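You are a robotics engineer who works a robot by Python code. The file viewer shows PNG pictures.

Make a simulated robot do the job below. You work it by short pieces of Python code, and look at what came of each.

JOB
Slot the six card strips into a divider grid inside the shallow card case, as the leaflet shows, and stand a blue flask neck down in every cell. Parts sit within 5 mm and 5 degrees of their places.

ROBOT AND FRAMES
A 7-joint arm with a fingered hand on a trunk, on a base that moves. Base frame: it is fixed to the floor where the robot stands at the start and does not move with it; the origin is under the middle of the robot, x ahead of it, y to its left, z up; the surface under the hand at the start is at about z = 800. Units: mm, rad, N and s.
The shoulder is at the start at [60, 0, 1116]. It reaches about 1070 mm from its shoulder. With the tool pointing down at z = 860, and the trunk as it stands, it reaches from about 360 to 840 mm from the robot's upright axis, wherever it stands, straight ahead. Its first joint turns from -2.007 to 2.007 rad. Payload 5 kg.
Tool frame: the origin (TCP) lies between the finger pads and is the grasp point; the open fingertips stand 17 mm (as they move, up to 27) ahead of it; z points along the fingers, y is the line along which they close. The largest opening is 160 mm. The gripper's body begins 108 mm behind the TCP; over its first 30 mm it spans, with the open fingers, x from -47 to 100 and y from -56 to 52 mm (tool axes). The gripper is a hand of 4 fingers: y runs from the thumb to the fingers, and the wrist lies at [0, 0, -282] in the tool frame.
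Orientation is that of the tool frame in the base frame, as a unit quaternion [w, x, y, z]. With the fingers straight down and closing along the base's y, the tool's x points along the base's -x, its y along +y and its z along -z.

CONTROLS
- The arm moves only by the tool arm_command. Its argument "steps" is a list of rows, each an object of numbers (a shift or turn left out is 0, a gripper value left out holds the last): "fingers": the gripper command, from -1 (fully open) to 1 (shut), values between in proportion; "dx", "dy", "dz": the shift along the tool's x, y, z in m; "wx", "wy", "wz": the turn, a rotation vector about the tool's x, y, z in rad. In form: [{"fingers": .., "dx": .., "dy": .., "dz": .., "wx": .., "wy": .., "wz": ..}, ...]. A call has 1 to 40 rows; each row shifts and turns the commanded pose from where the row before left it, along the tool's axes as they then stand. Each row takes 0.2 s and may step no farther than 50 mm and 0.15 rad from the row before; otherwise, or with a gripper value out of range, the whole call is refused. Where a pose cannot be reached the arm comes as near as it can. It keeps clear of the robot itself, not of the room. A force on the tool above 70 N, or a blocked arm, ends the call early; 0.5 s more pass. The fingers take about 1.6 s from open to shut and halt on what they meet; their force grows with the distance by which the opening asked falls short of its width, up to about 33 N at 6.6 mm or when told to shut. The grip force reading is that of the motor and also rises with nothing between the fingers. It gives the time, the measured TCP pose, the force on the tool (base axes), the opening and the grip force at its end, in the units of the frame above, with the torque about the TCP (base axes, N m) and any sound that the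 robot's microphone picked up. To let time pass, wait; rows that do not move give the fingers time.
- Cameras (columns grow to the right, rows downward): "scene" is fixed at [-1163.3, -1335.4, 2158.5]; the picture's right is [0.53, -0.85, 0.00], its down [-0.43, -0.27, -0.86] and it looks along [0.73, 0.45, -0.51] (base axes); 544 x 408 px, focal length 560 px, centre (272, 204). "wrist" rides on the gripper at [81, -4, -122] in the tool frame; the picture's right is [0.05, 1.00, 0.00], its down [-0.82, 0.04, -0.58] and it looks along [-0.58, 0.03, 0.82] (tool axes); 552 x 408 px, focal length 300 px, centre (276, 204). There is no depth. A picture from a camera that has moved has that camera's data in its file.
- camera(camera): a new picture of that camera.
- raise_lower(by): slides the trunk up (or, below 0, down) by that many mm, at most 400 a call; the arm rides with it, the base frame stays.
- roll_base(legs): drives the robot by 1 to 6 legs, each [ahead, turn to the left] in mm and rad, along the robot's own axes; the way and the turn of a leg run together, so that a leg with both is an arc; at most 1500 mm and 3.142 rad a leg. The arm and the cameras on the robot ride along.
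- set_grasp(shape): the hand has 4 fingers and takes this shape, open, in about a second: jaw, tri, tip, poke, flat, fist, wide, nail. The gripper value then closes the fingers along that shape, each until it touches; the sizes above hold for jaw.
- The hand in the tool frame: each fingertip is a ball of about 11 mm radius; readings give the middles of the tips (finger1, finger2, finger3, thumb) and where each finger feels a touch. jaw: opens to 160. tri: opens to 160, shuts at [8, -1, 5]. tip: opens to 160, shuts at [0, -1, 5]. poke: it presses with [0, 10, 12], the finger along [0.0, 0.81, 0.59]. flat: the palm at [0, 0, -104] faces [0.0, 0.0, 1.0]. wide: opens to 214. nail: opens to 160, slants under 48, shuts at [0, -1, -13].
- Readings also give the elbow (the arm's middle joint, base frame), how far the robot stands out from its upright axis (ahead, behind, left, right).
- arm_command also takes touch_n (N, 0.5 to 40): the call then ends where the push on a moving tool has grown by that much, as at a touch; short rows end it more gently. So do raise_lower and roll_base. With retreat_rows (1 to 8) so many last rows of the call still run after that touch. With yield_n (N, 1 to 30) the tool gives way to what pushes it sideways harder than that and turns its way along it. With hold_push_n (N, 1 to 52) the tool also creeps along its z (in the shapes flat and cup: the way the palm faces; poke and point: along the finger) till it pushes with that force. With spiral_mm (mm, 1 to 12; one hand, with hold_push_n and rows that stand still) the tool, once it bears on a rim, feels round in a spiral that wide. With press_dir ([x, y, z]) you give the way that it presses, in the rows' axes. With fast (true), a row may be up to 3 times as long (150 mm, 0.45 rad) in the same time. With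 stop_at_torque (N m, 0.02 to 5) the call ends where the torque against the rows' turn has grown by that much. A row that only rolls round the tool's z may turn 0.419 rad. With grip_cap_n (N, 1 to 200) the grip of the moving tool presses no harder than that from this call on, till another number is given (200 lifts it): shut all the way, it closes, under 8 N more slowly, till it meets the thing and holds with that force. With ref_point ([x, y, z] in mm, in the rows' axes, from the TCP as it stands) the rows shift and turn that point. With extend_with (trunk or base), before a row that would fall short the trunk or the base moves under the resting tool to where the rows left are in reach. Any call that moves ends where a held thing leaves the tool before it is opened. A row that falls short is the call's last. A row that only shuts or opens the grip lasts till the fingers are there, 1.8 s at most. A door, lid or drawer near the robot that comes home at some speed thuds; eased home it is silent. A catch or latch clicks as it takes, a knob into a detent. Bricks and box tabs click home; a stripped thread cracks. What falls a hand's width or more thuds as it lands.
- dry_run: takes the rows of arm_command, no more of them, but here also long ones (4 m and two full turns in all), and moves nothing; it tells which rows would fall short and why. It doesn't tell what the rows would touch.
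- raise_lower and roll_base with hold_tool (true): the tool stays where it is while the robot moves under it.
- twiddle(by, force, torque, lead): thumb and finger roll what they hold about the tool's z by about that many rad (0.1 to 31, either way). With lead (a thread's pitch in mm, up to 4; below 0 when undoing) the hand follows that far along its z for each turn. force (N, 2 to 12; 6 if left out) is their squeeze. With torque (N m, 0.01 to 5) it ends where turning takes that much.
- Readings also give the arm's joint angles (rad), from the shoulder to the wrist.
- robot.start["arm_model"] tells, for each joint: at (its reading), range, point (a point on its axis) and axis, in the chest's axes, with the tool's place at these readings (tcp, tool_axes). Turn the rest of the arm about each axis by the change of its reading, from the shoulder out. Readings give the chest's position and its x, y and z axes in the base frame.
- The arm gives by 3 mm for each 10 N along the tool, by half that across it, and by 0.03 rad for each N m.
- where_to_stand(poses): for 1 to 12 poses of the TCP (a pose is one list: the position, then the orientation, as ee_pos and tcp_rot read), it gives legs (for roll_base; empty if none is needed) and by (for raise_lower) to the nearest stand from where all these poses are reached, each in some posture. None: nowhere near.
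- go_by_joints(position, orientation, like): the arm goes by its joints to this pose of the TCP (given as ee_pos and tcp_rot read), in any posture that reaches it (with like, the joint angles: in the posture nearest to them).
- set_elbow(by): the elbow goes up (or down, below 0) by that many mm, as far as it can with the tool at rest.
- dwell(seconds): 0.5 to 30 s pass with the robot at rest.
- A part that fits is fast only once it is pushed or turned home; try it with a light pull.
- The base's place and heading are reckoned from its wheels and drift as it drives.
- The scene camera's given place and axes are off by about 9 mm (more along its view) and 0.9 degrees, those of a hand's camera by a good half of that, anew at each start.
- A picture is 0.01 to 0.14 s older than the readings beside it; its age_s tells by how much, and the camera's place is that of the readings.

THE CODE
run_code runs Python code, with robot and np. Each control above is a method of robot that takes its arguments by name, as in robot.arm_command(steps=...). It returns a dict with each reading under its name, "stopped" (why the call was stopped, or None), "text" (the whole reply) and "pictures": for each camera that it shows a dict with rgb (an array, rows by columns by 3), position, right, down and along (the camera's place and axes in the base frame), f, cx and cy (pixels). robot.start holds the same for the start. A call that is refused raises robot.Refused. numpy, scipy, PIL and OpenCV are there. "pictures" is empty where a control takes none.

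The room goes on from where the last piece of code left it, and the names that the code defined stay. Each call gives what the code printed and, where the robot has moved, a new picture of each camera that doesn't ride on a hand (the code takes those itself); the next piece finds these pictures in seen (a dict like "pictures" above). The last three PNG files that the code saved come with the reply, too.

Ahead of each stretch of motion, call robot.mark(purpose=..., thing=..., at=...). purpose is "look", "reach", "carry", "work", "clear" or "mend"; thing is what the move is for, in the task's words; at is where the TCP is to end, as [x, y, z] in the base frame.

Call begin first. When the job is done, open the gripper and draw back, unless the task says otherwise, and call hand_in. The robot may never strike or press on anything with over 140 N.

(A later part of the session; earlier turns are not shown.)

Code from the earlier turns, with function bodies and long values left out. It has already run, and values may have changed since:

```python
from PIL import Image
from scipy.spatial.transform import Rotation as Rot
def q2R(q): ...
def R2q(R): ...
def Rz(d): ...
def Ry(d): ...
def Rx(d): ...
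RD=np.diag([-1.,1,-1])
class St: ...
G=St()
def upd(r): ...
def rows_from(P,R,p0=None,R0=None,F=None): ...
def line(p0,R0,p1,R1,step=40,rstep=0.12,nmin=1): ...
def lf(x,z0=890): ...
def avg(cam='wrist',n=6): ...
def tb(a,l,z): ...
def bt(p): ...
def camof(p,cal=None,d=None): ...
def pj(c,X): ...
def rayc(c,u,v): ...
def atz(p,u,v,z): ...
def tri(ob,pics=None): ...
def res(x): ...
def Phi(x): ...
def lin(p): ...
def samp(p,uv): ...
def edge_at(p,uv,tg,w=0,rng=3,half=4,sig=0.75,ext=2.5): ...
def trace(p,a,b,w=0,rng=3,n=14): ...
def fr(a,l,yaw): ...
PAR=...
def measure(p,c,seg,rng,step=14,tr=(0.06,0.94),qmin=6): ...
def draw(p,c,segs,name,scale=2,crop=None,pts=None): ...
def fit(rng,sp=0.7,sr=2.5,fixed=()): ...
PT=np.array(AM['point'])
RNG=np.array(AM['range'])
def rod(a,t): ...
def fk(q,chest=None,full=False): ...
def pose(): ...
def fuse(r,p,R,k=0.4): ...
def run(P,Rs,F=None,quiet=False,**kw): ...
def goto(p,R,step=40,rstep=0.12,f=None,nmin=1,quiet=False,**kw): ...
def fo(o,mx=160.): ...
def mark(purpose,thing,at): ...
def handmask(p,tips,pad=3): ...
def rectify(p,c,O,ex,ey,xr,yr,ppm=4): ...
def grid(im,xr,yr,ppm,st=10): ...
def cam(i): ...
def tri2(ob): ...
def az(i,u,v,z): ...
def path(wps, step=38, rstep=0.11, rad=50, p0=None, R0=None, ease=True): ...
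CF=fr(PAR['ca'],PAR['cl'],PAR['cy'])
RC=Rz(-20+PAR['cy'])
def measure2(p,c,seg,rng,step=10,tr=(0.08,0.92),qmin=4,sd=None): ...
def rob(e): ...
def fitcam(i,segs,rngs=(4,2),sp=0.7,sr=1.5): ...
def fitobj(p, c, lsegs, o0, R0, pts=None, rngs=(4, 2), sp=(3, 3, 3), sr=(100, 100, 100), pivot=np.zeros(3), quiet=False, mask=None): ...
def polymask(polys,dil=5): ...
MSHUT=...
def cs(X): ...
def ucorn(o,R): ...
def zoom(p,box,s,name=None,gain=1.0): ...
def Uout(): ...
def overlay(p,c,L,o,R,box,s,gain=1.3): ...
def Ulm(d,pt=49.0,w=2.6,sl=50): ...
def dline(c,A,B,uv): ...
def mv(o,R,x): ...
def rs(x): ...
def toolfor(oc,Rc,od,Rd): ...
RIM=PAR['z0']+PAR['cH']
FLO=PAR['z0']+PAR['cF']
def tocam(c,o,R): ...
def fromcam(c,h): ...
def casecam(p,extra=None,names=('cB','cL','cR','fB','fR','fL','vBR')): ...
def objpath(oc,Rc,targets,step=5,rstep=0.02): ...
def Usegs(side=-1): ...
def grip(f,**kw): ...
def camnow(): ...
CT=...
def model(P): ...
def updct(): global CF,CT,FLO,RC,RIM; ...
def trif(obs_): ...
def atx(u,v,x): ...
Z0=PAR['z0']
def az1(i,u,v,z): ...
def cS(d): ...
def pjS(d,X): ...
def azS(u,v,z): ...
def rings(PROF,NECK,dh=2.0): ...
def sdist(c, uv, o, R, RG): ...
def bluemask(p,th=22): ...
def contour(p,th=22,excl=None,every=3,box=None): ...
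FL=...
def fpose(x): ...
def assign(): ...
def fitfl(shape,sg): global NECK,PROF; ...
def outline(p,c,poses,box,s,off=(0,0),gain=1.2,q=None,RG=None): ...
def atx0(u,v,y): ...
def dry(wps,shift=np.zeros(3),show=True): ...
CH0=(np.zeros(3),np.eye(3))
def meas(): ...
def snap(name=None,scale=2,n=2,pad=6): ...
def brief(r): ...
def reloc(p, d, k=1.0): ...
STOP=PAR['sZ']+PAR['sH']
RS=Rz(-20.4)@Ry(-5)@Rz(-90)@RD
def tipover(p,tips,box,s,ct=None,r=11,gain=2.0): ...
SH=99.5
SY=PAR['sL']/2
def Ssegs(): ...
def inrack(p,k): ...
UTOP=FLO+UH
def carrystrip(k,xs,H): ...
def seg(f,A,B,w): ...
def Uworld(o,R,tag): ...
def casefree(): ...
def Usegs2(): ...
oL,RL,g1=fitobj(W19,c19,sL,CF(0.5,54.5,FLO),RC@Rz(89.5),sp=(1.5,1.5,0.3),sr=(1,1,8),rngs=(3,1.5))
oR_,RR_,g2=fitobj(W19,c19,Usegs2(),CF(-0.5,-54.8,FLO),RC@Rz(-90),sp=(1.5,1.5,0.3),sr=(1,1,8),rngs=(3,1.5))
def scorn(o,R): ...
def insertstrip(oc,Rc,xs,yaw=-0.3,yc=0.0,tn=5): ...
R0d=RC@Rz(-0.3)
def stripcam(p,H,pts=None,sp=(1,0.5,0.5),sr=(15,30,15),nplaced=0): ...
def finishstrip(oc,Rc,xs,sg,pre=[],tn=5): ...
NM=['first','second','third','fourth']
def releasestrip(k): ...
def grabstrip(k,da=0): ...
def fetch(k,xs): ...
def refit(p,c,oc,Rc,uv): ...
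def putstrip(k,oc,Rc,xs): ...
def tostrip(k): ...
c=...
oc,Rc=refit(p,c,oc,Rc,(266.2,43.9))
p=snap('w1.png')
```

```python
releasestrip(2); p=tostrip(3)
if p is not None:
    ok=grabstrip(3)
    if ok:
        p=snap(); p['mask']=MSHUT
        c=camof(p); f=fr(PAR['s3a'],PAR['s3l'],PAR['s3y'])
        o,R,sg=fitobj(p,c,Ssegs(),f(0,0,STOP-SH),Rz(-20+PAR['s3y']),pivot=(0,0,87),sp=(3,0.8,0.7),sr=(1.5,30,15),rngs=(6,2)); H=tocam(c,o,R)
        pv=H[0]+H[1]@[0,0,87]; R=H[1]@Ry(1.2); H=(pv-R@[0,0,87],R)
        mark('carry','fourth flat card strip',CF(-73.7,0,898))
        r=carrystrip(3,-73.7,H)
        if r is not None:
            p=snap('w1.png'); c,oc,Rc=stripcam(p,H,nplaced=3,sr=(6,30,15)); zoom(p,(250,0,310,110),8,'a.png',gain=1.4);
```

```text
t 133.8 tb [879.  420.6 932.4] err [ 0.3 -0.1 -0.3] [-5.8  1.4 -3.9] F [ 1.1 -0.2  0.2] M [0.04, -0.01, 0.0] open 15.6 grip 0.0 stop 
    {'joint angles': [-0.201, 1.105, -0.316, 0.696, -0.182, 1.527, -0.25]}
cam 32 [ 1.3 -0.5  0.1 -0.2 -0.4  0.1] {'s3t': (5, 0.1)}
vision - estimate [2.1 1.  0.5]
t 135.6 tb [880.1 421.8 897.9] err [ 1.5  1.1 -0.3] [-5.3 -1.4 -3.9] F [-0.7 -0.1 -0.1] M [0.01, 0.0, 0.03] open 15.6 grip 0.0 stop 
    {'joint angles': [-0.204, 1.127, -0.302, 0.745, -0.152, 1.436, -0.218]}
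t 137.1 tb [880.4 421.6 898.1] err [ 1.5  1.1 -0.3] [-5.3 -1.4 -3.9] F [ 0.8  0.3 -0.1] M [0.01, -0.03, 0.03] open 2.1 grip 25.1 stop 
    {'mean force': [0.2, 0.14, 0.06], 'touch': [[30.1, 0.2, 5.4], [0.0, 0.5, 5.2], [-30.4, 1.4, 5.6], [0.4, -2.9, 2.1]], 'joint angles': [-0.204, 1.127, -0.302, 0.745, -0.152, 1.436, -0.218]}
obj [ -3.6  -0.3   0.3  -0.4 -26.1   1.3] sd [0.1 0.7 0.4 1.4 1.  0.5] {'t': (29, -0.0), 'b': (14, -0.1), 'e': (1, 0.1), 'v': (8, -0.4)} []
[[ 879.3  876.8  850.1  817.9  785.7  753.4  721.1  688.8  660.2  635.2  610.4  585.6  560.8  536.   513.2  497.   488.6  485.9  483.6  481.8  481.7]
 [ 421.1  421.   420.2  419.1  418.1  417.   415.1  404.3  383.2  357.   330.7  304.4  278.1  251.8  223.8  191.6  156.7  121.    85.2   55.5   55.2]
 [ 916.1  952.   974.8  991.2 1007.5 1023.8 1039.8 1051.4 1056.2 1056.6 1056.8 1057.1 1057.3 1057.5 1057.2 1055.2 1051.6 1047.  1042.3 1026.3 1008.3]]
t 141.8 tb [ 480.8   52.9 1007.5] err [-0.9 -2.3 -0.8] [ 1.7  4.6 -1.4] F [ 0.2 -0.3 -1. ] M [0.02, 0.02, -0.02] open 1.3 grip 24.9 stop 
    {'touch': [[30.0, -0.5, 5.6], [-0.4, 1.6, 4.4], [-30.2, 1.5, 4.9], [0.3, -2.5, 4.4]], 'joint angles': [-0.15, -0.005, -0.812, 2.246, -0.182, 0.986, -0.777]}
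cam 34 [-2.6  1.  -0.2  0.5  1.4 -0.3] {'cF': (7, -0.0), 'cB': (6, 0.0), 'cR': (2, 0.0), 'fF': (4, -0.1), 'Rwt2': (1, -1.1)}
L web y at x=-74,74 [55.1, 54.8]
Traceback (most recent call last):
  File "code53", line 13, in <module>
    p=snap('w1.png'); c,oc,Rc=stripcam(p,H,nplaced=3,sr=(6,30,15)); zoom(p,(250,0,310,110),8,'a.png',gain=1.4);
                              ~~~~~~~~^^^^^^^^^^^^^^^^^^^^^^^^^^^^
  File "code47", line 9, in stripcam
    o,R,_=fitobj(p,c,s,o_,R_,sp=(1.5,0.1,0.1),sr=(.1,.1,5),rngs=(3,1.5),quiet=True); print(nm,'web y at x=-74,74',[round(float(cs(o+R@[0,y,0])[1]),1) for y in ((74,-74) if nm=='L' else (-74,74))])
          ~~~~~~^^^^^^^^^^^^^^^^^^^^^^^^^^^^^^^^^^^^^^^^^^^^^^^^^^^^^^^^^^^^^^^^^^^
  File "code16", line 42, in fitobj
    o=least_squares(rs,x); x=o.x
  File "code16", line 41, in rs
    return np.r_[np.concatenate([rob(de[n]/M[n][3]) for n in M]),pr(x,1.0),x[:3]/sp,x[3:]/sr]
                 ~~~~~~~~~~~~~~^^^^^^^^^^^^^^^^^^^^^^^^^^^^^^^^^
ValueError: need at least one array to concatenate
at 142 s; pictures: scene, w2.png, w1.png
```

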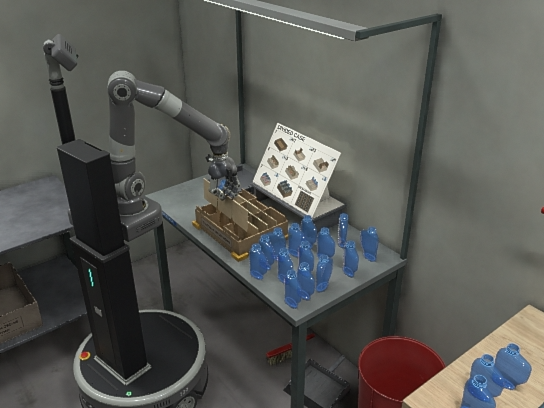

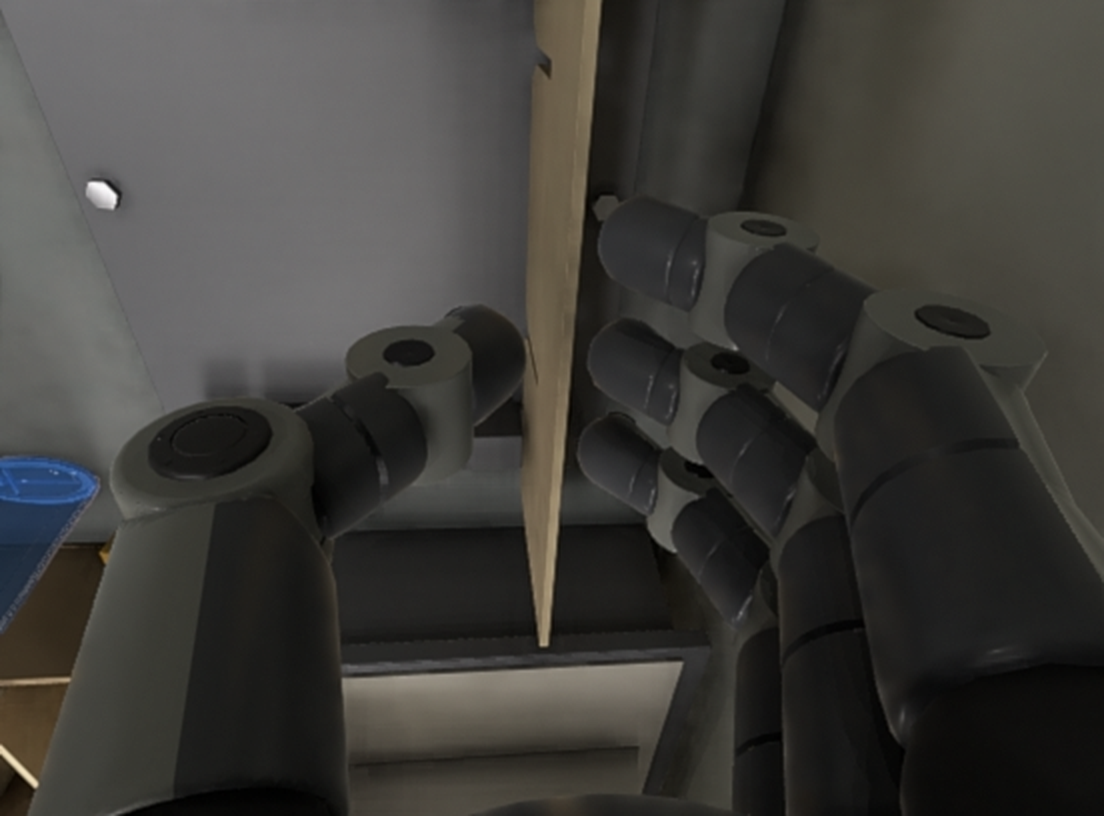

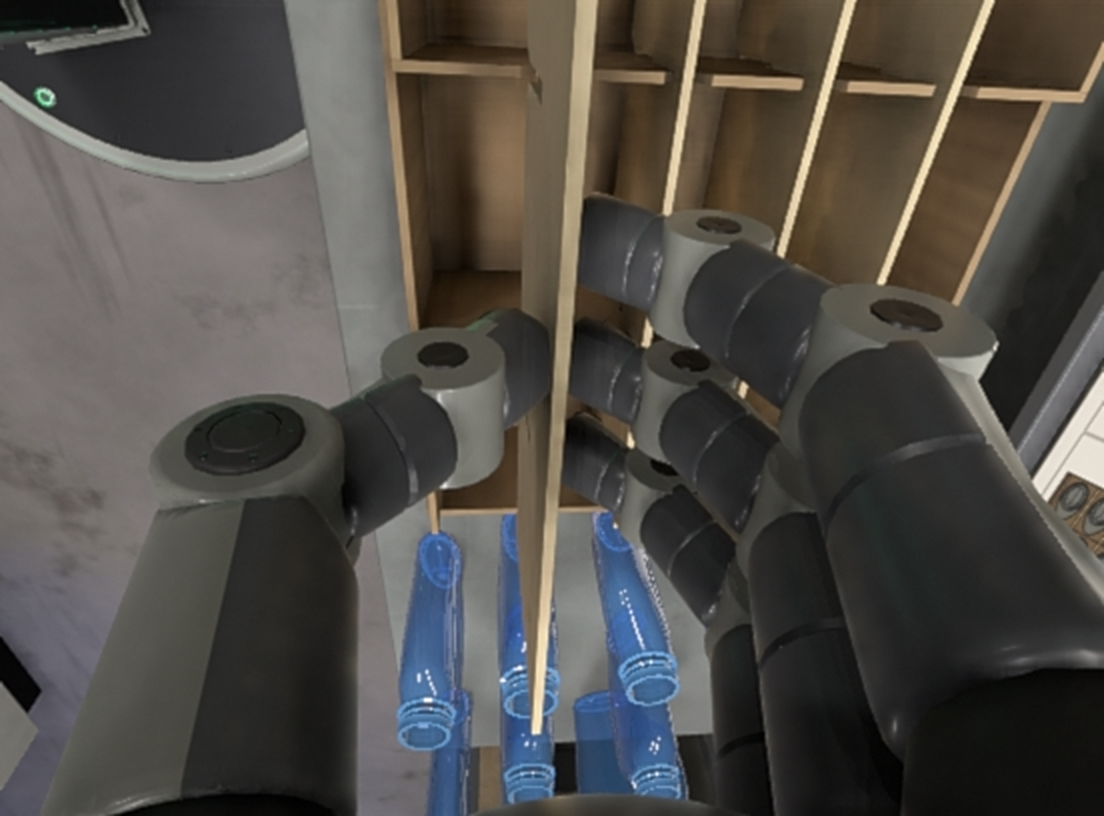

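```python
c=cam(p['i'])
oc,Rc,g=fitobj(p,c,Ssegs(),*fromcam(c,H),pivot=(0,0,87),sp=(1,0.5,0.5),sr=(6,30,15),rngs=(6,2),mask=MSHUT); print(scorn(oc,Rc),RC.T@Rot.from_matrix(Rc@RC.T).as_rotvec(degrees=True))
print([pj(c,oc+Rc@np.array(v)).round(1).tolist() for v in [(-1.5,52,10),(0,-SY,SH)]]); zoom(p,(250,0,310,110),8,'a.png',gain=1.4);
```

```text
obj [ 0.2 -0.1  0.3 -3.2 28.9  1.7] sd [0.1 0.5 0.4 3.2 1.  0.6] {'t': (29, 0.0), 'b': (11, 0.0), 'e': (1, -0.2), 'v': (8, 0.1)} []
[[ -79.7 -159.5  914.3]
 [ -79.5  -52.9  918. ]
 [ -79.2   55.9  921.7]
 [ -79.   162.5  925.4]
 [ -76.1   -1.9 1019.2]] [ 2.   1.9 -0.1]
[[264.5, 43.4], [268.1, 367.1]]
at 142 s; pictures: a.png
```

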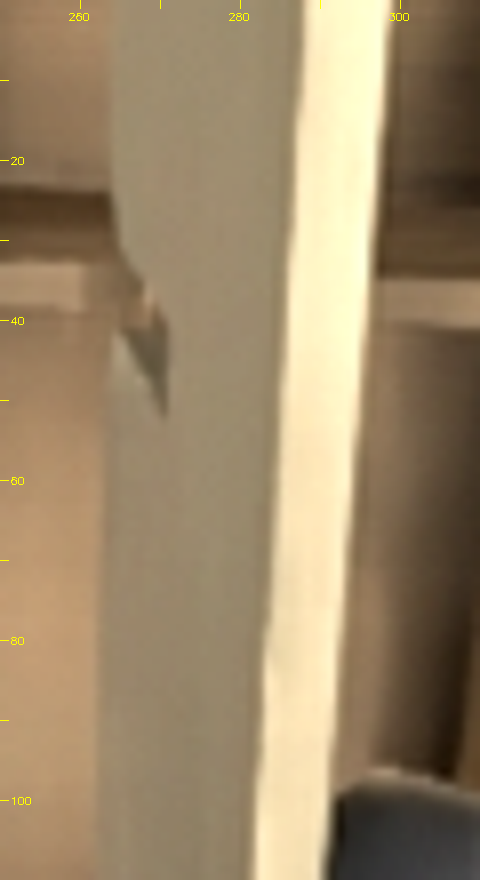

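```python
oc,Rc=refit(p,c,oc,Rc,(264.7,41.0))
r=putstrip(3,oc,Rc,-73.6); p=snap('w1.png')
```

```text
[[ -79.7 -158.2  914.9]
 [ -79.5  -51.6  918.4]
 [ -79.2   57.1  922.1]
 [ -79.   163.7  925.6]
 [ -76.1   -0.6 1019.6]]
t 148.8 tb [484.4  52.5 894.5] err [ 0.1 -1.9  1.9] [ 2.  -1.2  3.1] F [-0.9 -0.2  2.4] M [0.02, -0.02, -0.05] open 1.3 grip 25.2 stop stopped in row 29: the force on the tool changed by as much as was asked; the commanded po
    {'touch': [[29.3, 0.1, 5.5], [-0.2, 1.0, 5.4], [-29.8, 1.1, 4.9], [-0.8, -2.8, 3.8]], 'joint angles': [-0.04, 0.272, -0.737, 2.377, 0.349, 0.588, -1.054]}
rows 29 left 2.725191053801321
at 149 s; pictures: scene, w1.png
```

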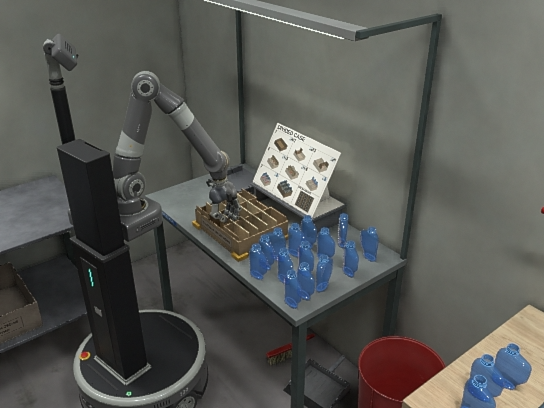

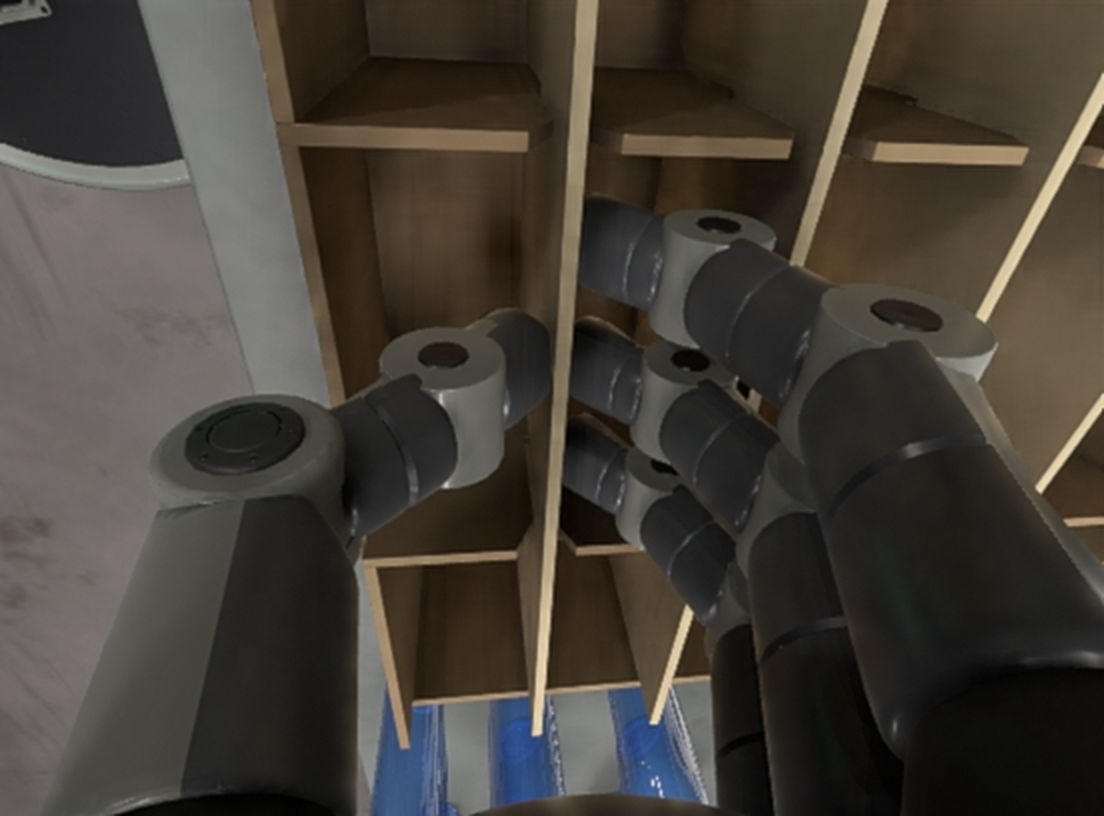

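```python
def chest():
    return G.oR@np.array(G.last['chest position'])+G.ot,G.oR@np.array(G.last['chest axes']).T
def ikstep(q,p,R,ch,it=30,W=None):
    q=np.array(q,float)
    for _ in range(it):
        pc,Rc_,pts,ax=fk(q,ch,True); e=np.r_[(p-pc)/300,Rot.from_matrix(R@Rc_.T).as_rotvec()]
        if np.abs(e).max()<1e-3: break
        J=np.vstack([np.cross(ax,pc-pts).T/300,ax.T]); w=np.ones(7)
        for _2 in range(4):
            dq=w*(J.T@np.linalg.solve((J*w)@J.T+1e-3*np.eye(6),e)); dq*=min(1,0.3/np.abs(dq).max())
            bad=((q+dq<RNG[:,0])|(q+dq>RNG[:,1]))&(w>0.5)
            if not bad.any(): break
            w[bad]=1e-4
        q=np.clip(q+dq,RNG[:,0],RNG[:,1])
    return q,np.abs(e).max()
def track(P,R,q=None,ch=None):
    q=np.array(G.last['joint angles']) if q is None else q; ch=chest() if ch is None else ch; Q=[];E=[]
    for p,Rm in zip(P,R): q,e=ikstep(q,p,Rm,ch); Q.append(q);E.append(e)
    return np.array(Q),np.array(E)
np.set_printoptions(precision=2)
# flask frame: columns u (belly), t, h (base->neck)
def toolR(Rf,ang): 
    # ang=0: fingers point at the base from beyond the neck; 90: at the +t face; 180: from beyond the base
    u,t,h=Rf.T; a=np.radians(ang); z=-h*np.cos(a)-t*np.sin(a); return np.stack([np.cross(u,z),u,z],1)
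def layR(psi):
    n=Rz(-20+psi)@[1,0,0]; t=np.array([0,0,1.]); return np.stack([np.cross(t,n),t,n],1)
RFIN=np.stack([RC@[0,-1,0],RC@[-1,0,0],[0,0,-1]],1)
BALL=np.array([0,1.0,3.3])
def pinch(o,Rf,h,ang,u=0,t=0):
    R=toolR(Rf,ang); return o+Rf@[u,t,h]-R@BALL,R
def cell(i,j): # row i from the back, column j from the left
    return CF([98.6,49.2,0,-49.2,-98.6][i],[109,0,-109][j]+12.3,FLO+138.5)
def keyposes(k,ij,aN=392,lN=520,psi=180,a1=10,gam=50):
    o,Rf=fpose(FL[k]); p1,R1=pinch(o,Rf,130.5,a1); RL_=layR(psi); oL_=tb(aN,lN,Z0+18)-RL_[:,2]*130.5
    p2,R2=pinch(oL_,RL_,130.5,a1); p3,R3=pinch(oL_,RL_,13,180-gam); p4,R4=pinch(cell(*ij),RFIN,13,180-gam); up=np.array([0,0,1.])
    return [('over',p1+up*70,R1),('pick',p1,R1),('lift',p1+up*160,R1),('overlay',p2+up*120,R2),('lay',p2,R2),('up',p2+up*110,R2),('over2',p3+up*90,R3),('regrip',p3,R3),('lift2',p3+up*150,R3),('overcell',p4+up*160,R4),('place',p4,R4),('out',p4+up*80,R4)]
def sim(keys,q=None,ch=None,cur=None,show=True):
    cur=pose() if cur is None else cur; q=np.array(G.last['joint angles']) if q is None else q; ch=chest() if ch is None else ch; worst=0
    for n,p,R in keys:
        P,Rs=line(*cur,p,R,45,0.14); Q,E=track(P,Rs,q,ch); q=Q[-1]; cur=(p,R); worst=max(worst,E.max())
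        if show: print(f'{n:9s}',bt(p).round(),q,'err',E.max().round(3),'elbow',bt(fk(q,ch,True)[2][3]).round())
    return q,cur,worst
p0,R0=pose()
print(np.array(G.last['joint angles']),G.last['elbow'],fk(G.last['joint angles'],chest(),True)[2][3])
st=[('up',p0+[0,0,130],R0),('yaw',tb(560,170,1040),Rz(-200)@RD)]
q,cur,w_=sim(st+keyposes(0,(0,0)))
q,cur,w_=sim(keyposes(1,(0,1)),q,None,cur)
q,cur,w_=sim(keyposes(6,(0,2)),q,None,cur)
q,cur,w_=sim(keyposes(9,(1,2)),q,None,cur)
```

```text
[-0.04  0.27 -0.74  2.38  0.35  0.59 -1.05] [321.2, 113.5, 1484.7] [ 325.19  115.12 1480.25]
up        [ 484.   53. 1024.] [-0.3  -0.09 -0.92  2.26 -0.3   0.98 -0.66] err 0.0 elbow [ 135.  182. 1503.]
yaw       [ 560.  170. 1040.] [-0.41  0.13 -0.75  2.03 -0.22  1.19  1.04] err 0.001 elbow [ 212.  238. 1495.]
over      [ 621.  269. 1007.] [-0.59  0.4  -0.92  1.91  0.23  1.25  2.45] err 0.001 elbow [ 278.  315. 1462.]
pick      [621. 269. 937.] [-0.52  0.51 -0.85  1.97  0.4   1.11  2.38] err 0.0 elbow [ 313.  332. 1439.]
lift      [ 621.  269. 1097.] [-0.65  0.29 -0.98  1.78  0.02  1.47  2.51] err 0.0 elbow [ 244.  292. 1480.]
overlay   [389. 521. 942.] [-1.95  2.71 -2.48  2.36  0.84  2.1   1.29] err 0.205 elbow [ 49. 391. 778.]
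lay       [389. 521. 822.] [-1.95  2.71 -2.35  2.02  0.83  2.14  1.61] err 0.277 elbow [ 54. 390. 777.]
up        [389. 521. 932.] [-1.95  2.71 -2.47  2.34  0.84  2.11  1.31] err 0.254 elbow [ 49. 391. 778.]
over2     [512. 521. 914.] [-0.99  1.26 -1.24  1.44 -0.    2.64  0.31] err 0.167 elbow [ 309.  545. 1221.]
regrip    [512. 521. 824.] [-1.    1.47 -1.27  1.42  0.21  2.6   0.29] err 0.0 elbow [ 313.  559. 1143.]
lift2     [512. 521. 974.] [-0.98  1.12 -1.2   1.42 -0.16  2.68  0.33] err 0.0 elbow [ 306.  526. 1272.]
overcell  [ 653.  176. 1095.] [-0.94  1.45 -2.04  2.43  1.38  1.88 -0.32] err 0.0 elbow [ 328.  545. 1181.]
place     [653. 176. 935.] [-0.97  1.73 -1.62  2.54  1.89  1.84 -0.32] err 0.0 elbow [ 321.  550. 1054.]
out       [ 653.  176. 1015.] [-0.94  1.6  -1.85  2.51  1.61  1.88 -0.34] err 0.0 elbow [ 332.  549. 1117.]
over      [ 418. -237. 1007.] [ 0.22  1.17 -1.61  1.66  0.41  1.85 -0.84] err 0.0 elbow [ 485.  163. 1268.]
pick      [ 418. -237.  937.] [ 0.22  1.28 -1.56  1.73  0.57  1.76 -0.82] err 0.0 elbow [ 500.  162. 1227.]
lift      [ 418. -237. 1097.] [ 0.24  1.03 -1.66  1.54  0.2   2.   -0.85] err 0.0 elbow [ 458.  160. 1318.]
overlay   [389. 521. 942.] [-1.95  2.71 -2.48  2.36  0.84  2.1   1.29] err 0.295 elbow [ 49. 391. 778.]
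lay       [389. 521. 822.] [-1.95  2.71 -2.35  2.02  0.83  2.14  1.61] err 0.277 elbow [ 54. 390. 777.]
up        [389. 521. 932.] [-1.95  2.71 -2.47  2.34  0.84  2.11  1.31] err 0.254 elbow [ 49. 391. 778.]
over2     [512. 521. 914.] [-0.99  1.26 -1.24  1.44 -0.    2.64  0.31] err 0.167 elbow [ 309.  545. 1221.]
regrip    [512. 521. 824.] [-1.    1.47 -1.27  1.42  0.21  2.6   0.29] err 0.0 elbow [ 313.  559. 1143.]
lift2     [512. 521. 974.] [-0.98  1.12 -1.2   1.42 -0.16  2.68  0.33] err 0.0 elbow [ 306.  526. 1272.]
overcell  [ 652.   67. 1095.] [-0.69  1.17 -1.91  2.35  1.36  1.81 -0.58] err 0.0 elbow [ 386.  460. 1279.]
place     [652.  67. 935.] [-0.6   1.35 -1.5   2.45  1.8   1.8  -0.77] err 0.0 elbow [ 428.  455. 1196.]
out       [ 652.   67. 1015.] [-0.65  1.25 -1.71  2.42  1.57  1.79 -0.68] err 0.0 elbow [ 406.  459. 1245.]
over      [ 484. -322. 1007.] [ 0.51  1.22 -1.48  1.16  0.35  2.04 -0.53] err 0.0 elbow [ 463.   61. 1247.]
pick      [ 484. -322.  937.] [ 0.49  1.32 -1.47  1.24  0.5   1.92 -0.5 ] err 0.0 elbow [ 478.   66. 1209.]
lift      [ 484. -322. 1097.] [ 0.58  1.09 -1.47  1.    0.14  2.23 -0.59] err 0.0 elbow [ 436.   48. 1290.]
overlay   [389. 521. 942.] [-1.95  2.71 -2.48  2.36  0.84  2.1   1.29] err 0.31 elbow [ 49. 391. 778.]
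lay       [389. 521. 822.] [-1.95  2.71 -2.35  2.02  0.83  2.14  1.61] err 0.277 elbow [ 54. 390. 777.]
up        [389. 521. 932.] [-1.95  2.71 -2.47  2.34  0.84  2.11  1.31] err 0.254 elbow [ 49. 391. 778.]
over2     [512. 521. 914.] [-0.99  1.26 -1.24  1.44 -0.    2.64  0.31] err 0.167 elbow [ 309.  545. 1221.]
regrip    [512. 521. 824.] [-1.    1.47 -1.27  1.42  0.21  2.6   0.29] err 0.0 elbow [ 313.  559. 1143.]
lift2     [512. 521. 974.] [-0.98  1.12 -1.2   1.42 -0.16  2.68  0.33] err 0.0 elbow [ 306.  526. 1272.]
overcell  [ 651.  -42. 1095.] [-0.37  0.97 -1.74  2.19  1.32  1.76 -0.73] err 0.0 elbow [ 420.  349. 1340.]
place     [651. -42. 935.] [-0.22  1.14 -1.37  2.28  1.67  1.74 -0.98] err 0.0 elbow [ 473.  322. 1269.]
out       [ 651.  -42. 1015.] [-0.3   1.03 -1.55  2.26  1.5   1.72 -0.86] err 0.0 elbow [ 444.  336. 1313.]
over      [ 417. -446. 1007.] [ 0.95  1.28 -1.4   0.66  0.34  2.16 -0.57] err 0.0 elbow [ 372.  -70. 1221.]
pick      [ 417. -446.  937.] [ 0.9   1.35 -1.39  0.79  0.46  1.99 -0.51] err 0.0 elbow [ 393.  -61. 1192.]
lift      [ 417. -446. 1097.] [ 1.22  1.22 -1.31  0.13  0.07  2.56 -0.63] err 0.012 elbow [ 285. -119. 1240.]
overlay   [389. 521. 942.] [ 0.58 -0.31  1.73  2.36 -1.08  1.    3.  ] err 0.607 elbow [  31.  300. 1481.]
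lay       [389. 521. 822.] [ 0.89 -0.31  1.88  2.45 -0.85  0.59  3.  ] err 0.791 elbow [  56.  329. 1480.]
up        [389. 521. 932.] [ 0.61 -0.31  1.75  2.37 -1.06  0.97  3.  ] err 0.741 elbow [  32.  303. 1481.]
over2     [512. 521. 914.] [ 1.95 -0.31  2.25  2.07  0.15  1.4   1.37] err 0.552 elbow [ 190.  350. 1476.]
regrip    [512. 521. 824.] [ 1.95 -0.31  2.3   2.2   0.28  1.15  1.42] err 0.449 elbow [ 189.  352. 1475.]
lift2     [512. 521. 974.] [ 1.95 -0.31  2.21  1.98  0.05  1.58  1.33] err 0.421 elbow [ 191.  349. 1476.]
overcell  [ 602.  -42. 1095.] [ 1.36 -0.01  0.39  2.29  1.15  0.69 -0.46] err 0.27 elbow [ 158.  190. 1503.]
place     [602. -42. 935.] [ 1.33  0.38  0.38  2.39  1.89  0.61 -1.36] err 0.0 elbow [ 219.   59. 1460.]
out       [ 602.  -42. 1015.] [ 1.41  0.17  0.46  2.36  1.52  0.58 -0.87] err 0.0 elbow [ 182.  127. 1491.]
at 149 s; pictures: none, as the robot has not moved
```

```python
ch=chest()
def tr2(q,wps):
    cur=fk(q,ch); P,R=path(wps,p0=cur[0],R0=cur[1]); return track(P,R,q,ch)[0][-1]
qa=np.array([-0.204,1.127,-0.302,0.745,-0.152,1.436,-0.218]); qb=np.array([-0.15,-0.005,-0.812,2.246,-0.182,0.986,-0.777])
print(tr2(qa,[(tb(880,421,960),RS,22),(tb(690,415,1056),RS,50),(tb(490,204,1058),RS,60),fk(qb,ch)]),qb)
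qa=np.array([0.143,0.325,-0.494,2.25,0.239,0.618,-0.897]); qb=np.array([-0.201,1.105,-0.316,0.696,-0.182,1.527,-0.25])
print(tr2(qa,[(tb(533,55,998),RS,60),(tb(611,260,1005),RS,80),(tb(870,421,970),RS,35),fk(qb,ch)]),qb)
def swivel(q,ch):
    _,_,pts,_=fk(q,ch,True); s,e,w=pts[1],pts[3],pts[5]; d=(w-s)/np.linalg.norm(w-s); up=np.array([0,0,1.])-d[2]*d; up/=np.linalg.norm(up); v=e-s
    return np.degrees(np.arctan2(v@np.cross(up,d),v@up))
print([round(float(swivel(np.array(l['joint angles']),CH0))) for l in G.log])
def ikup(q,p,R,ch,sw=0,it=40):
    q=np.array(q,float)
    for _ in range(it):
        pc,Rc_,pts,ax=fk(q,ch,True); s0=swivel(q,ch); e=np.r_[(p-pc)/300,Rot.from_matrix(R@Rc_.T).as_rotvec(),np.radians(sw-s0)*0.5]
        if np.abs(e).max()<1e-3: break
        g=np.zeros(7)
        for j in range(4): d=np.zeros(7); d[j]=1e-4; g[j]=np.radians(swivel(q+d,ch)-s0)/1e-4*0.5
        J=np.vstack([np.cross(ax,pc-pts).T/300,ax.T,g]); dq=J.T@np.linalg.solve(J@J.T+1e-4*np.eye(7),e); q=q+dq*min(1,0.3/np.abs(dq).max())
    return q,np.abs(e[:6]).max()
def simup(keys,q,ch,cur,sw=0,show=True):
    Q=[]
    for n,p,R in keys:
        P,Rs=line(*cur,p,R,70,0.25); m=9; ee=0
        for a,b in zip(P,Rs): q,e=ikup(q,a,b,ch,sw); Q.append(q); m=min(m,(q-RNG[:,0]).min(),(RNG[:,1]-q).min()); ee=max(ee,e)
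        cur=(p,R)
        if show: print(f'{n:9s}',bt(p).round(),q,'margin',round(m,2),'err',round(ee,3))
    return q,cur,np.array(Q)
q=np.array(G.last['joint angles']); q,cur,_=simup(st[:1]+[('yaw',tb(500,-100,1040),Rz(-200)@RD)],q,ch,pose(),show=False)
for aN,lN,psi in ((392,540,140),(470,594,110)):
    print(psi); simup(keyposes(1,(0,1),aN,lN,psi),q,ch,cur)
```

```text
[-0.19 -0.01 -0.86  2.25 -0.18  0.99 -0.78] [-0.15 -0.01 -0.81  2.25 -0.18  0.99 -0.78]
[-0.21  1.11 -0.34  0.7  -0.16  1.53 -0.26] [-0.2   1.1  -0.32  0.7  -0.18  1.53 -0.25]
[-1, 2, 2, 2, 0, 0, 0, 1, 0, -1, -1, 7, 7, 7, 14, 17, 17, 17, 9, 1, 1, 1, 1, 4, 5, 5, 5, 6, 6, 4, 4, 4, 4, 6, 6, 9, 9, 9, 4, 9, 9, 16, 16, 16, 0, 11]
140
over      [ 418. -237. 1007.] [ 1.11  0.44 -0.    1.66 -0.54  1.34  0.23] margin 0.6 err 0.0
pick      [ 418. -237.  937.] [ 1.11  0.52 -0.    1.73 -0.5   1.16  0.32] margin 0.84 err 0.0
lift      [ 418. -237. 1097.] [ 1.11  0.36 -0.    1.54 -0.63  1.59  0.1 ] margin 0.67 err 0.0
overlay   [390. 543. 942.] [-1.3   0.86 -0.    1.89 -1.6   1.99  3.73] margin -0.89 err 0.001
lay       [390. 543. 822.] [-1.3   1.14 -0.    1.74 -1.54  1.88  3.9 ] margin -0.9 err 0.0
up        [390. 543. 932.] [-1.3   0.88 -0.    1.88 -1.6   1.98  3.75] margin -0.83 err 0.0
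over2     [484. 464. 914.] [-0.08  0.57 -0.    1.93  0.22  1.38  1.74] margin -0.81 err 0.001
regrip    [484. 464. 824.] [-0.08  0.75 -0.    1.91  0.32  1.22  1.69] margin 0.64 err 0.0
lift2     [484. 464. 974.] [-0.08  0.46 -0.    1.91  0.14  1.51  1.77] margin 0.64 err 0.0
overcell  [ 652.   67. 1095.] [ 0.64 -0.06  0.    2.35  1.37  0.39 -0.29] margin 0.21 err 0.0
place     [652.  67. 935.] [ 0.64  0.32 -0.    2.45  2.3   0.65 -1.44] margin 0.11 err 0.001
out       [ 652.   67. 1015.] [ 0.63  0.11 -0.    2.42  2.    0.46 -0.99] margin 0.12 err 0.0
110
over      [ 418. -237. 1007.] [ 1.11  0.44 -0.    1.66 -0.54  1.34  0.23] margin 0.6 err 0.0
pick      [ 418. -237.  937.] [ 1.11  0.52 -0.    1.73 -0.5   1.16  0.32] margin 0.84 err 0.0
lift      [ 418. -237. 1097.] [ 1.11  0.36 -0.    1.54 -0.63  1.59  0.1 ] margin 0.67 err 0.0
overlay   [470. 597. 942.] [-1.02  1.17 -0.    1.15 -1.94  2.7   3.  ] margin -0.55 err 0.001
lay       [470. 597. 822.] [-1.02  1.43 -0.    0.96 -1.82  2.58  3.16] margin -0.16 err 0.0
up        [470. 597. 932.] [-1.02  1.19 -0.    1.14 -1.92  2.68  3.03] margin -0.12 err 0.0
over2     [512. 482. 914.] [-0.03  0.47 -0.    2.11  0.63  1.08  2.  ] margin -0.64 err 0.001
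regrip    [512. 482. 824.] [-0.03  0.68 -0.    2.09  0.8   0.96  1.83] margin 0.46 err 0.0
lift2     [512. 482. 974.] [-0.03  0.35 -0.    2.09  0.52  1.19  2.1 ] margin 0.45 err 0.0
overcell  [ 652.   67. 1095.] [ 0.64 -0.06  0.    2.35  1.37  0.39 -0.29] margin 0.21 err 0.001
place     [652.  67. 935.] [ 0.64  0.32 -0.    2.45  2.3   0.65 -1.44] margin 0.11 err 0.001
out       [ 652.   67. 1015.] [ 0.63  0.11 -0.    2.42  2.    0.46 -0.99] margin 0.12 err 0.0
at 149 s; pictures: none, as the robot has not moved
```

```python
FLIP=np.diag([-1.,-1,1])
def pinch(o,Rf,h,ang,u=0,t=0,mir=False):
    R=toolR(Rf,ang)
    if mir: R=R@FLIP
    return o+Rf@[u,t,h]-R@BALL,R
def solve(p,R,ch,sw=0,seeds=None):
    out=[]
    s=ch[0]+ch[1]@PT[1]; w=p-R[:,2]*282; v=ch[1].T@(w-s); az_=-np.arctan2(v[1],v[0])
    for q5 in (-1.6,0,1.6):
        for q7 in (-2,0,2):
            q,e=ikup(np.array([az_,0.6,0,1.7,q5,1.3,q7]),p,R,ch,sw,60)
            if e<2e-3:
                q=(q+np.pi)%(2*np.pi)-np.pi
                if q[5]>0 and q[3]>0: return q
    return None
def mg(q): return None if q is None else round(float(min((q-RNG[:,0]).min(),(RNG[:,1]-q).min())),2)
for k in (0,1,6,9,10,2):
    o,Rf=fpose(FL[k])
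    for a1 in (0,10):
        print('pick',k,a1,[(sw,None if (q:=solve(*pinch(o,Rf,130.5,a1,mir=True),ch,sw)) is None else (round(q[6],2),mg(q))) for sw in (-25,0,25)])
for aN,lN,psi in ((392,540,140),(392,560,125),(420,594,115),(470,594,110)):
    RL_=layR(psi); o=tb(aN,lN,Z0+18)-RL_[:,2]*130.5
    for a1 in (0,15):
        print('lay',aN,lN,psi,a1,[(sw,None if (q:=solve(*pinch(o,RL_,130.5,a1),ch,sw)) is None else q[4:].round(2).tolist()) for sw in (-30,0,30)])
```

```text
pick 0 0 [(-25, (np.float64(0.35), 0.61)), (0, (np.float64(-0.07), 0.61)), (25, (np.float64(-0.57), 0.61))]
pick 0 10 [(-25, (np.float64(0.15), 0.59)), (0, (np.float64(-0.34), 0.59)), (25, (np.float64(-0.82), 0.59))]
pick 1 0 [(-25, (np.float64(-2.59), 0.14)), (0, (np.float64(-2.96), 0.04)), (25, (np.float64(2.87), 0.13))]
pick 1 10 [(-25, (np.float64(-2.53), 0.28)), (0, (np.float64(-2.82), 0.18)), (25, (np.float64(3.06), -0.06))]
pick 6 0 [(-25, (np.float64(-2.55), 0.39)), (0, (np.float64(-2.82), 0.18)), (25, (np.float64(3.13), -0.13))]
pick 6 10 [(-25, (np.float64(-2.59), 0.41)), (0, (np.float64(-2.79), 0.21)), (25, (np.float64(-3.06), -0.06))]
pick 9 0 [(-25, (np.float64(-2.92), 0.08)), (0, (np.float64(-3.1), -0.1)), (25, (np.float64(2.96), 0.04))]
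pick 9 10 [(-25, (np.float64(-2.98), 0.02)), (0, (np.float64(-3.1), -0.1)), (25, (np.float64(3.02), -0.01))]
pick 10 0 [(-25, (np.float64(-2.93), 0.08)), (0, (np.float64(-3.07), -0.07)), (25, (np.float64(3.04), -0.03))]
pick 10 10 [(-25, (np.float64(-3.1), -0.1)), (0, (np.float64(3.12), -0.12)), (25, (np.float64(3.02), -0.02))]
pick 2 0 [(-25, (np.float64(-2.27), 0.3)), (0, (np.float64(-2.64), 0.37)), (25, (np.float64(-3.07), -0.07))]
pick 2 10 [(-25, (np.float64(-2.3), 0.45)), (0, (np.float64(-2.58), 0.42)), (25, (np.float64(-2.94), 0.06))]
lay 392 540 140 0 [(-30, [-2.53, 2.81, -2.84]), (0, [-1.69, 2.11, -2.48]), (30, [-1.13, 1.72, -2.56])]
lay 392 540 140 15 [(-30, [-2.1, 2.31, -2.46]), (0, [-1.48, 1.77, -2.35]), (30, [-0.93, 1.42, -2.51])]
lay 392 560 125 0 [(-30, None), (0, [-1.73, 2.39, -2.79]), (30, [-1.16, 2.06, -2.84])]
lay 392 560 125 15 [(-30, [-2.07, 2.49, -2.65]), (0, [-1.42, 2.01, -2.55]), (30, [-0.9, 1.74, -2.72])]
lay 420 594 115 0 [(-30, None), (0, [-2.08, 2.84, 2.98]), (30, [-1.39, 2.46, 3.08])]
lay 420 594 115 15 [(-30, [-2.28, 2.77, -3.0]), (0, [-1.53, 2.28, -2.81]), (30, [-1.0, 2.05, -2.93])]
lay 470 594 110 0 [(-30, None), (0, None), (30, [-1.61, 2.68, 2.84])]
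lay 470 594 110 15 [(-30, [-2.53, 2.98, 2.98]), (0, [-1.64, 2.4, -2.97]), (30, [-1.09, 2.18, -3.05])]
at 149 s; pictures: none, as the robot has not moved
```

```python
releasestrip(3)
o,Rf=fpose(FL[0]); p1,R1=pinch(o,Rf,130.5,10,mir=True); p0,R0=pose()
ph=p1+np.array([0,0,85.])
P,R=path([(p0+[0,0,125],R0,70),(ph,R1)])
mark('reach','blue flask 1',p1)
r=run(P,R); r=upd(robot.set_grasp(shape='tip')); G.f=-1.0; brief(r); print(r['fingertips']); p=snap('w1.png'); PF0=p
```

```text
t 152.6 tb [ 620.98  272.38 1024.  ] err [1.49 3.19 1.6 ] [-2.32  0.69 -0.23] F [-1.06 -0.6   0.4 ] M [0.04, 0.0, 0.02] open 14.7 grip 0.0 stop 
    {'joint angles': [-0.394, 0.309, -0.658, 1.89, 0.08, 1.225, -0.548]}
t 153.5 tb [ 620.8  272.  1024.1] err [1.49 3.19 1.6 ] [-2.32  0.69 -0.23] F [ 0.2  -0.25 -0.1 ] M [0.0, -0.01, 0.01] open 160.1 grip 0.0 stop 
    {'joint angles': [-0.394, 0.307, -0.658, 1.894, 0.082, 1.222, -0.548]}
[[30.1, 115.4, -7.0], [0.4, 90.2, 7.6], [-30.2, 119.9, -10.9], [0.5, -89.5, 6.3]]
at 153 s; pictures: scene, w1.png
```

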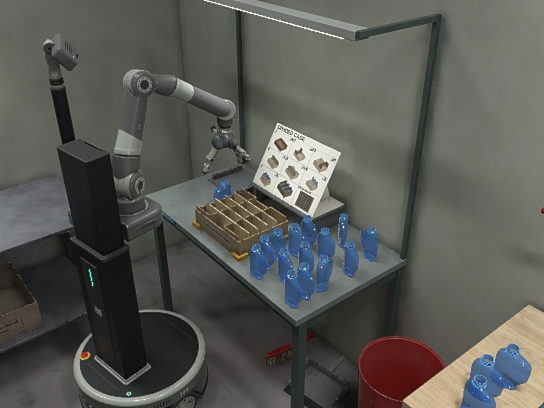

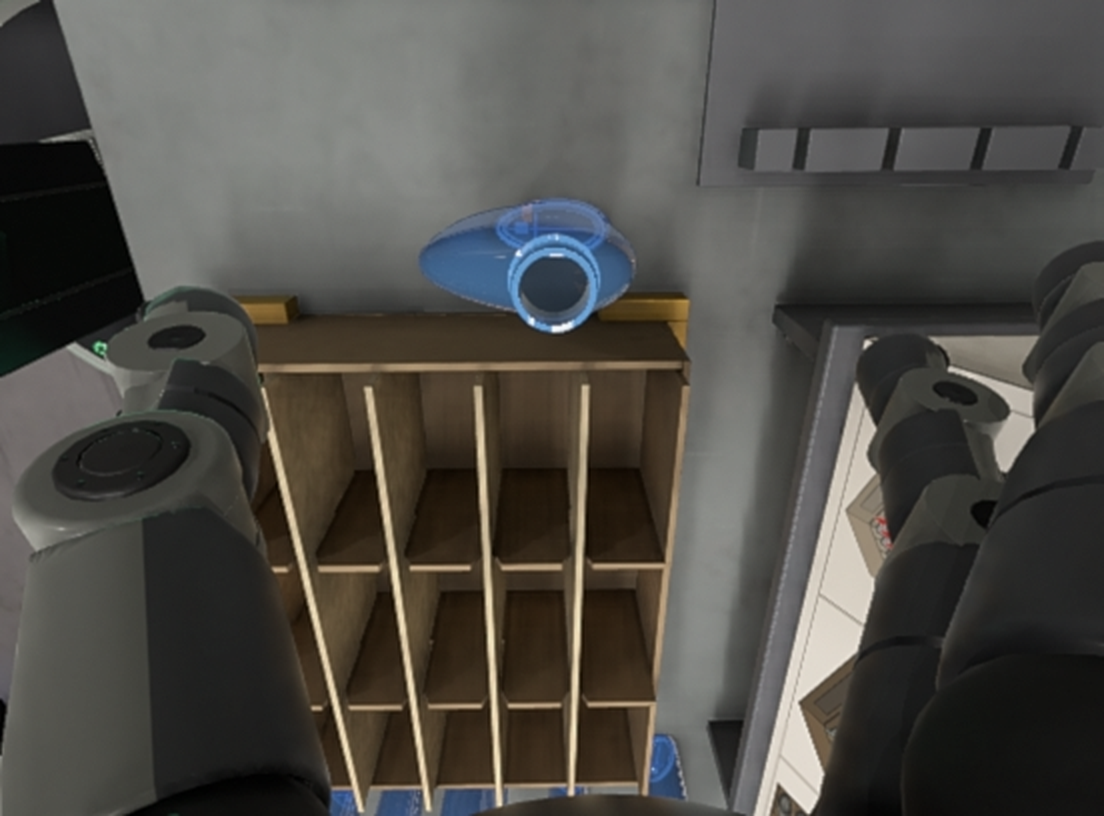

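```python
p=PF0; p['mask']=polymask([[(130,300),(200,280),(262,320),(268,520),(310,660),(340,816),(0,816),(0,470),(100,330)],[(850,350),(900,328),(1020,380),(1020,270),(1104,230),(1104,816),(810,816),(860,560)],[(450,816),(520,788),(700,788),(770,816)],[(415,190),(640,190),(640,338),(415,338)]],7)
S=model(PAR); x,y=PAR['cW']/2,PAR['cL']/2
c=fitcam(p['i'],{'cL':S['cL'],'oL':S['oL'],'cR':S['cR'],'tF':S['tF'],'cB':seg(CF,(x,-50,RIM),(x,50,RIM),4)},sp=1.2,sr=1.3)
XS=[73.8,24.6,-24.5,-73.6]; GRID={}
for k,xs in enumerate(XS):
    o,R,g=fitobj(p,c,{'t':((0,-SY,SH),(0,SY,SH),3.1)},CF(xs,0,FLO),RC,sp=(2,.1,.3),sr=(.5,.1,10),rngs=(3,1.5),quiet=True); GRID[f'g{k}']=g[0][:3]; print(k,cs(g[0][0]),cs(g[0][1]))
for nm,o_,R_ in (('L',oL,RL),('R',oR_,RR_)):
    s={k:v for k,v in Usegs2().items() if k[0]=='t' or k[0]=='w'}
    o,R,g=fitobj(p,c,s,o_,R_,sp=(1.5,1,0.1),sr=(.1,.1,5),rngs=(3,1.5),quiet=True); print(nm,ucorn(o,R))
    GRID.update({k:v for k,v in Uworld(o,R,nm).items() if 'bF' not in k})
GRID.update({n:S[n] for n in ('cL','cR','tF','tL')}); GRID['cB']=seg(CF,(x,-50,RIM),(x,50,RIM),4); GRID['cF']=seg(CF,(-x,-50,RIM),(-x,50,RIM),4)
q=contour(p,box=(200,90,330,175),every=2)
a=outline(p,c,[fpose(FL[0])],(195,85,335,180),9,q=q,gain=1.0); Image.fromarray(a).save('a.png')
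r=upd(robot.dwell(seconds=0.5)); print(r['fingertips'])
```

```text
cam 36 [-1.18  1.04 -0.34 -0.79 -0.23 -2.23] {'cL': (13, 0.0), 'oL': (2, 0.2), 'cR': (6, -0.0), 'tF': (9, -0.0), 'cB': (4, -0.0)}
0 [  73.27 -161.06  907.21] [ 77.4  161.06 907.21]
1 [  23.73 -161.06  907.21] [ 27.29 161.06 907.21]
2 [ -25.54 -161.07  907.21] [-23.28 161.07 907.21]
3 [ -72.32 -161.07  907.2 ] [-72.67 161.07 907.2 ]
L [[ 125.01   53.58  807.71]
 [ 125.22  161.08  807.71]
 [-123.79   54.07  807.71]
 [-123.58  161.57  807.71]
 [   0.61   55.33  907.01]]
R [[-124.    -52.74  807.77]
 [-123.76 -160.24  807.72]
 [ 124.8   -52.18  807.75]
 [ 125.04 -159.68  807.7 ]
 [   0.41  -54.01  907.06]]
[[29.9, 123.4, -15.0], [0.0, 91.2, 7.1], [-29.7, 124.5, -14.8], [0.1, -93.3, 4.2]]
at 154 s; pictures: scene, a.png
```

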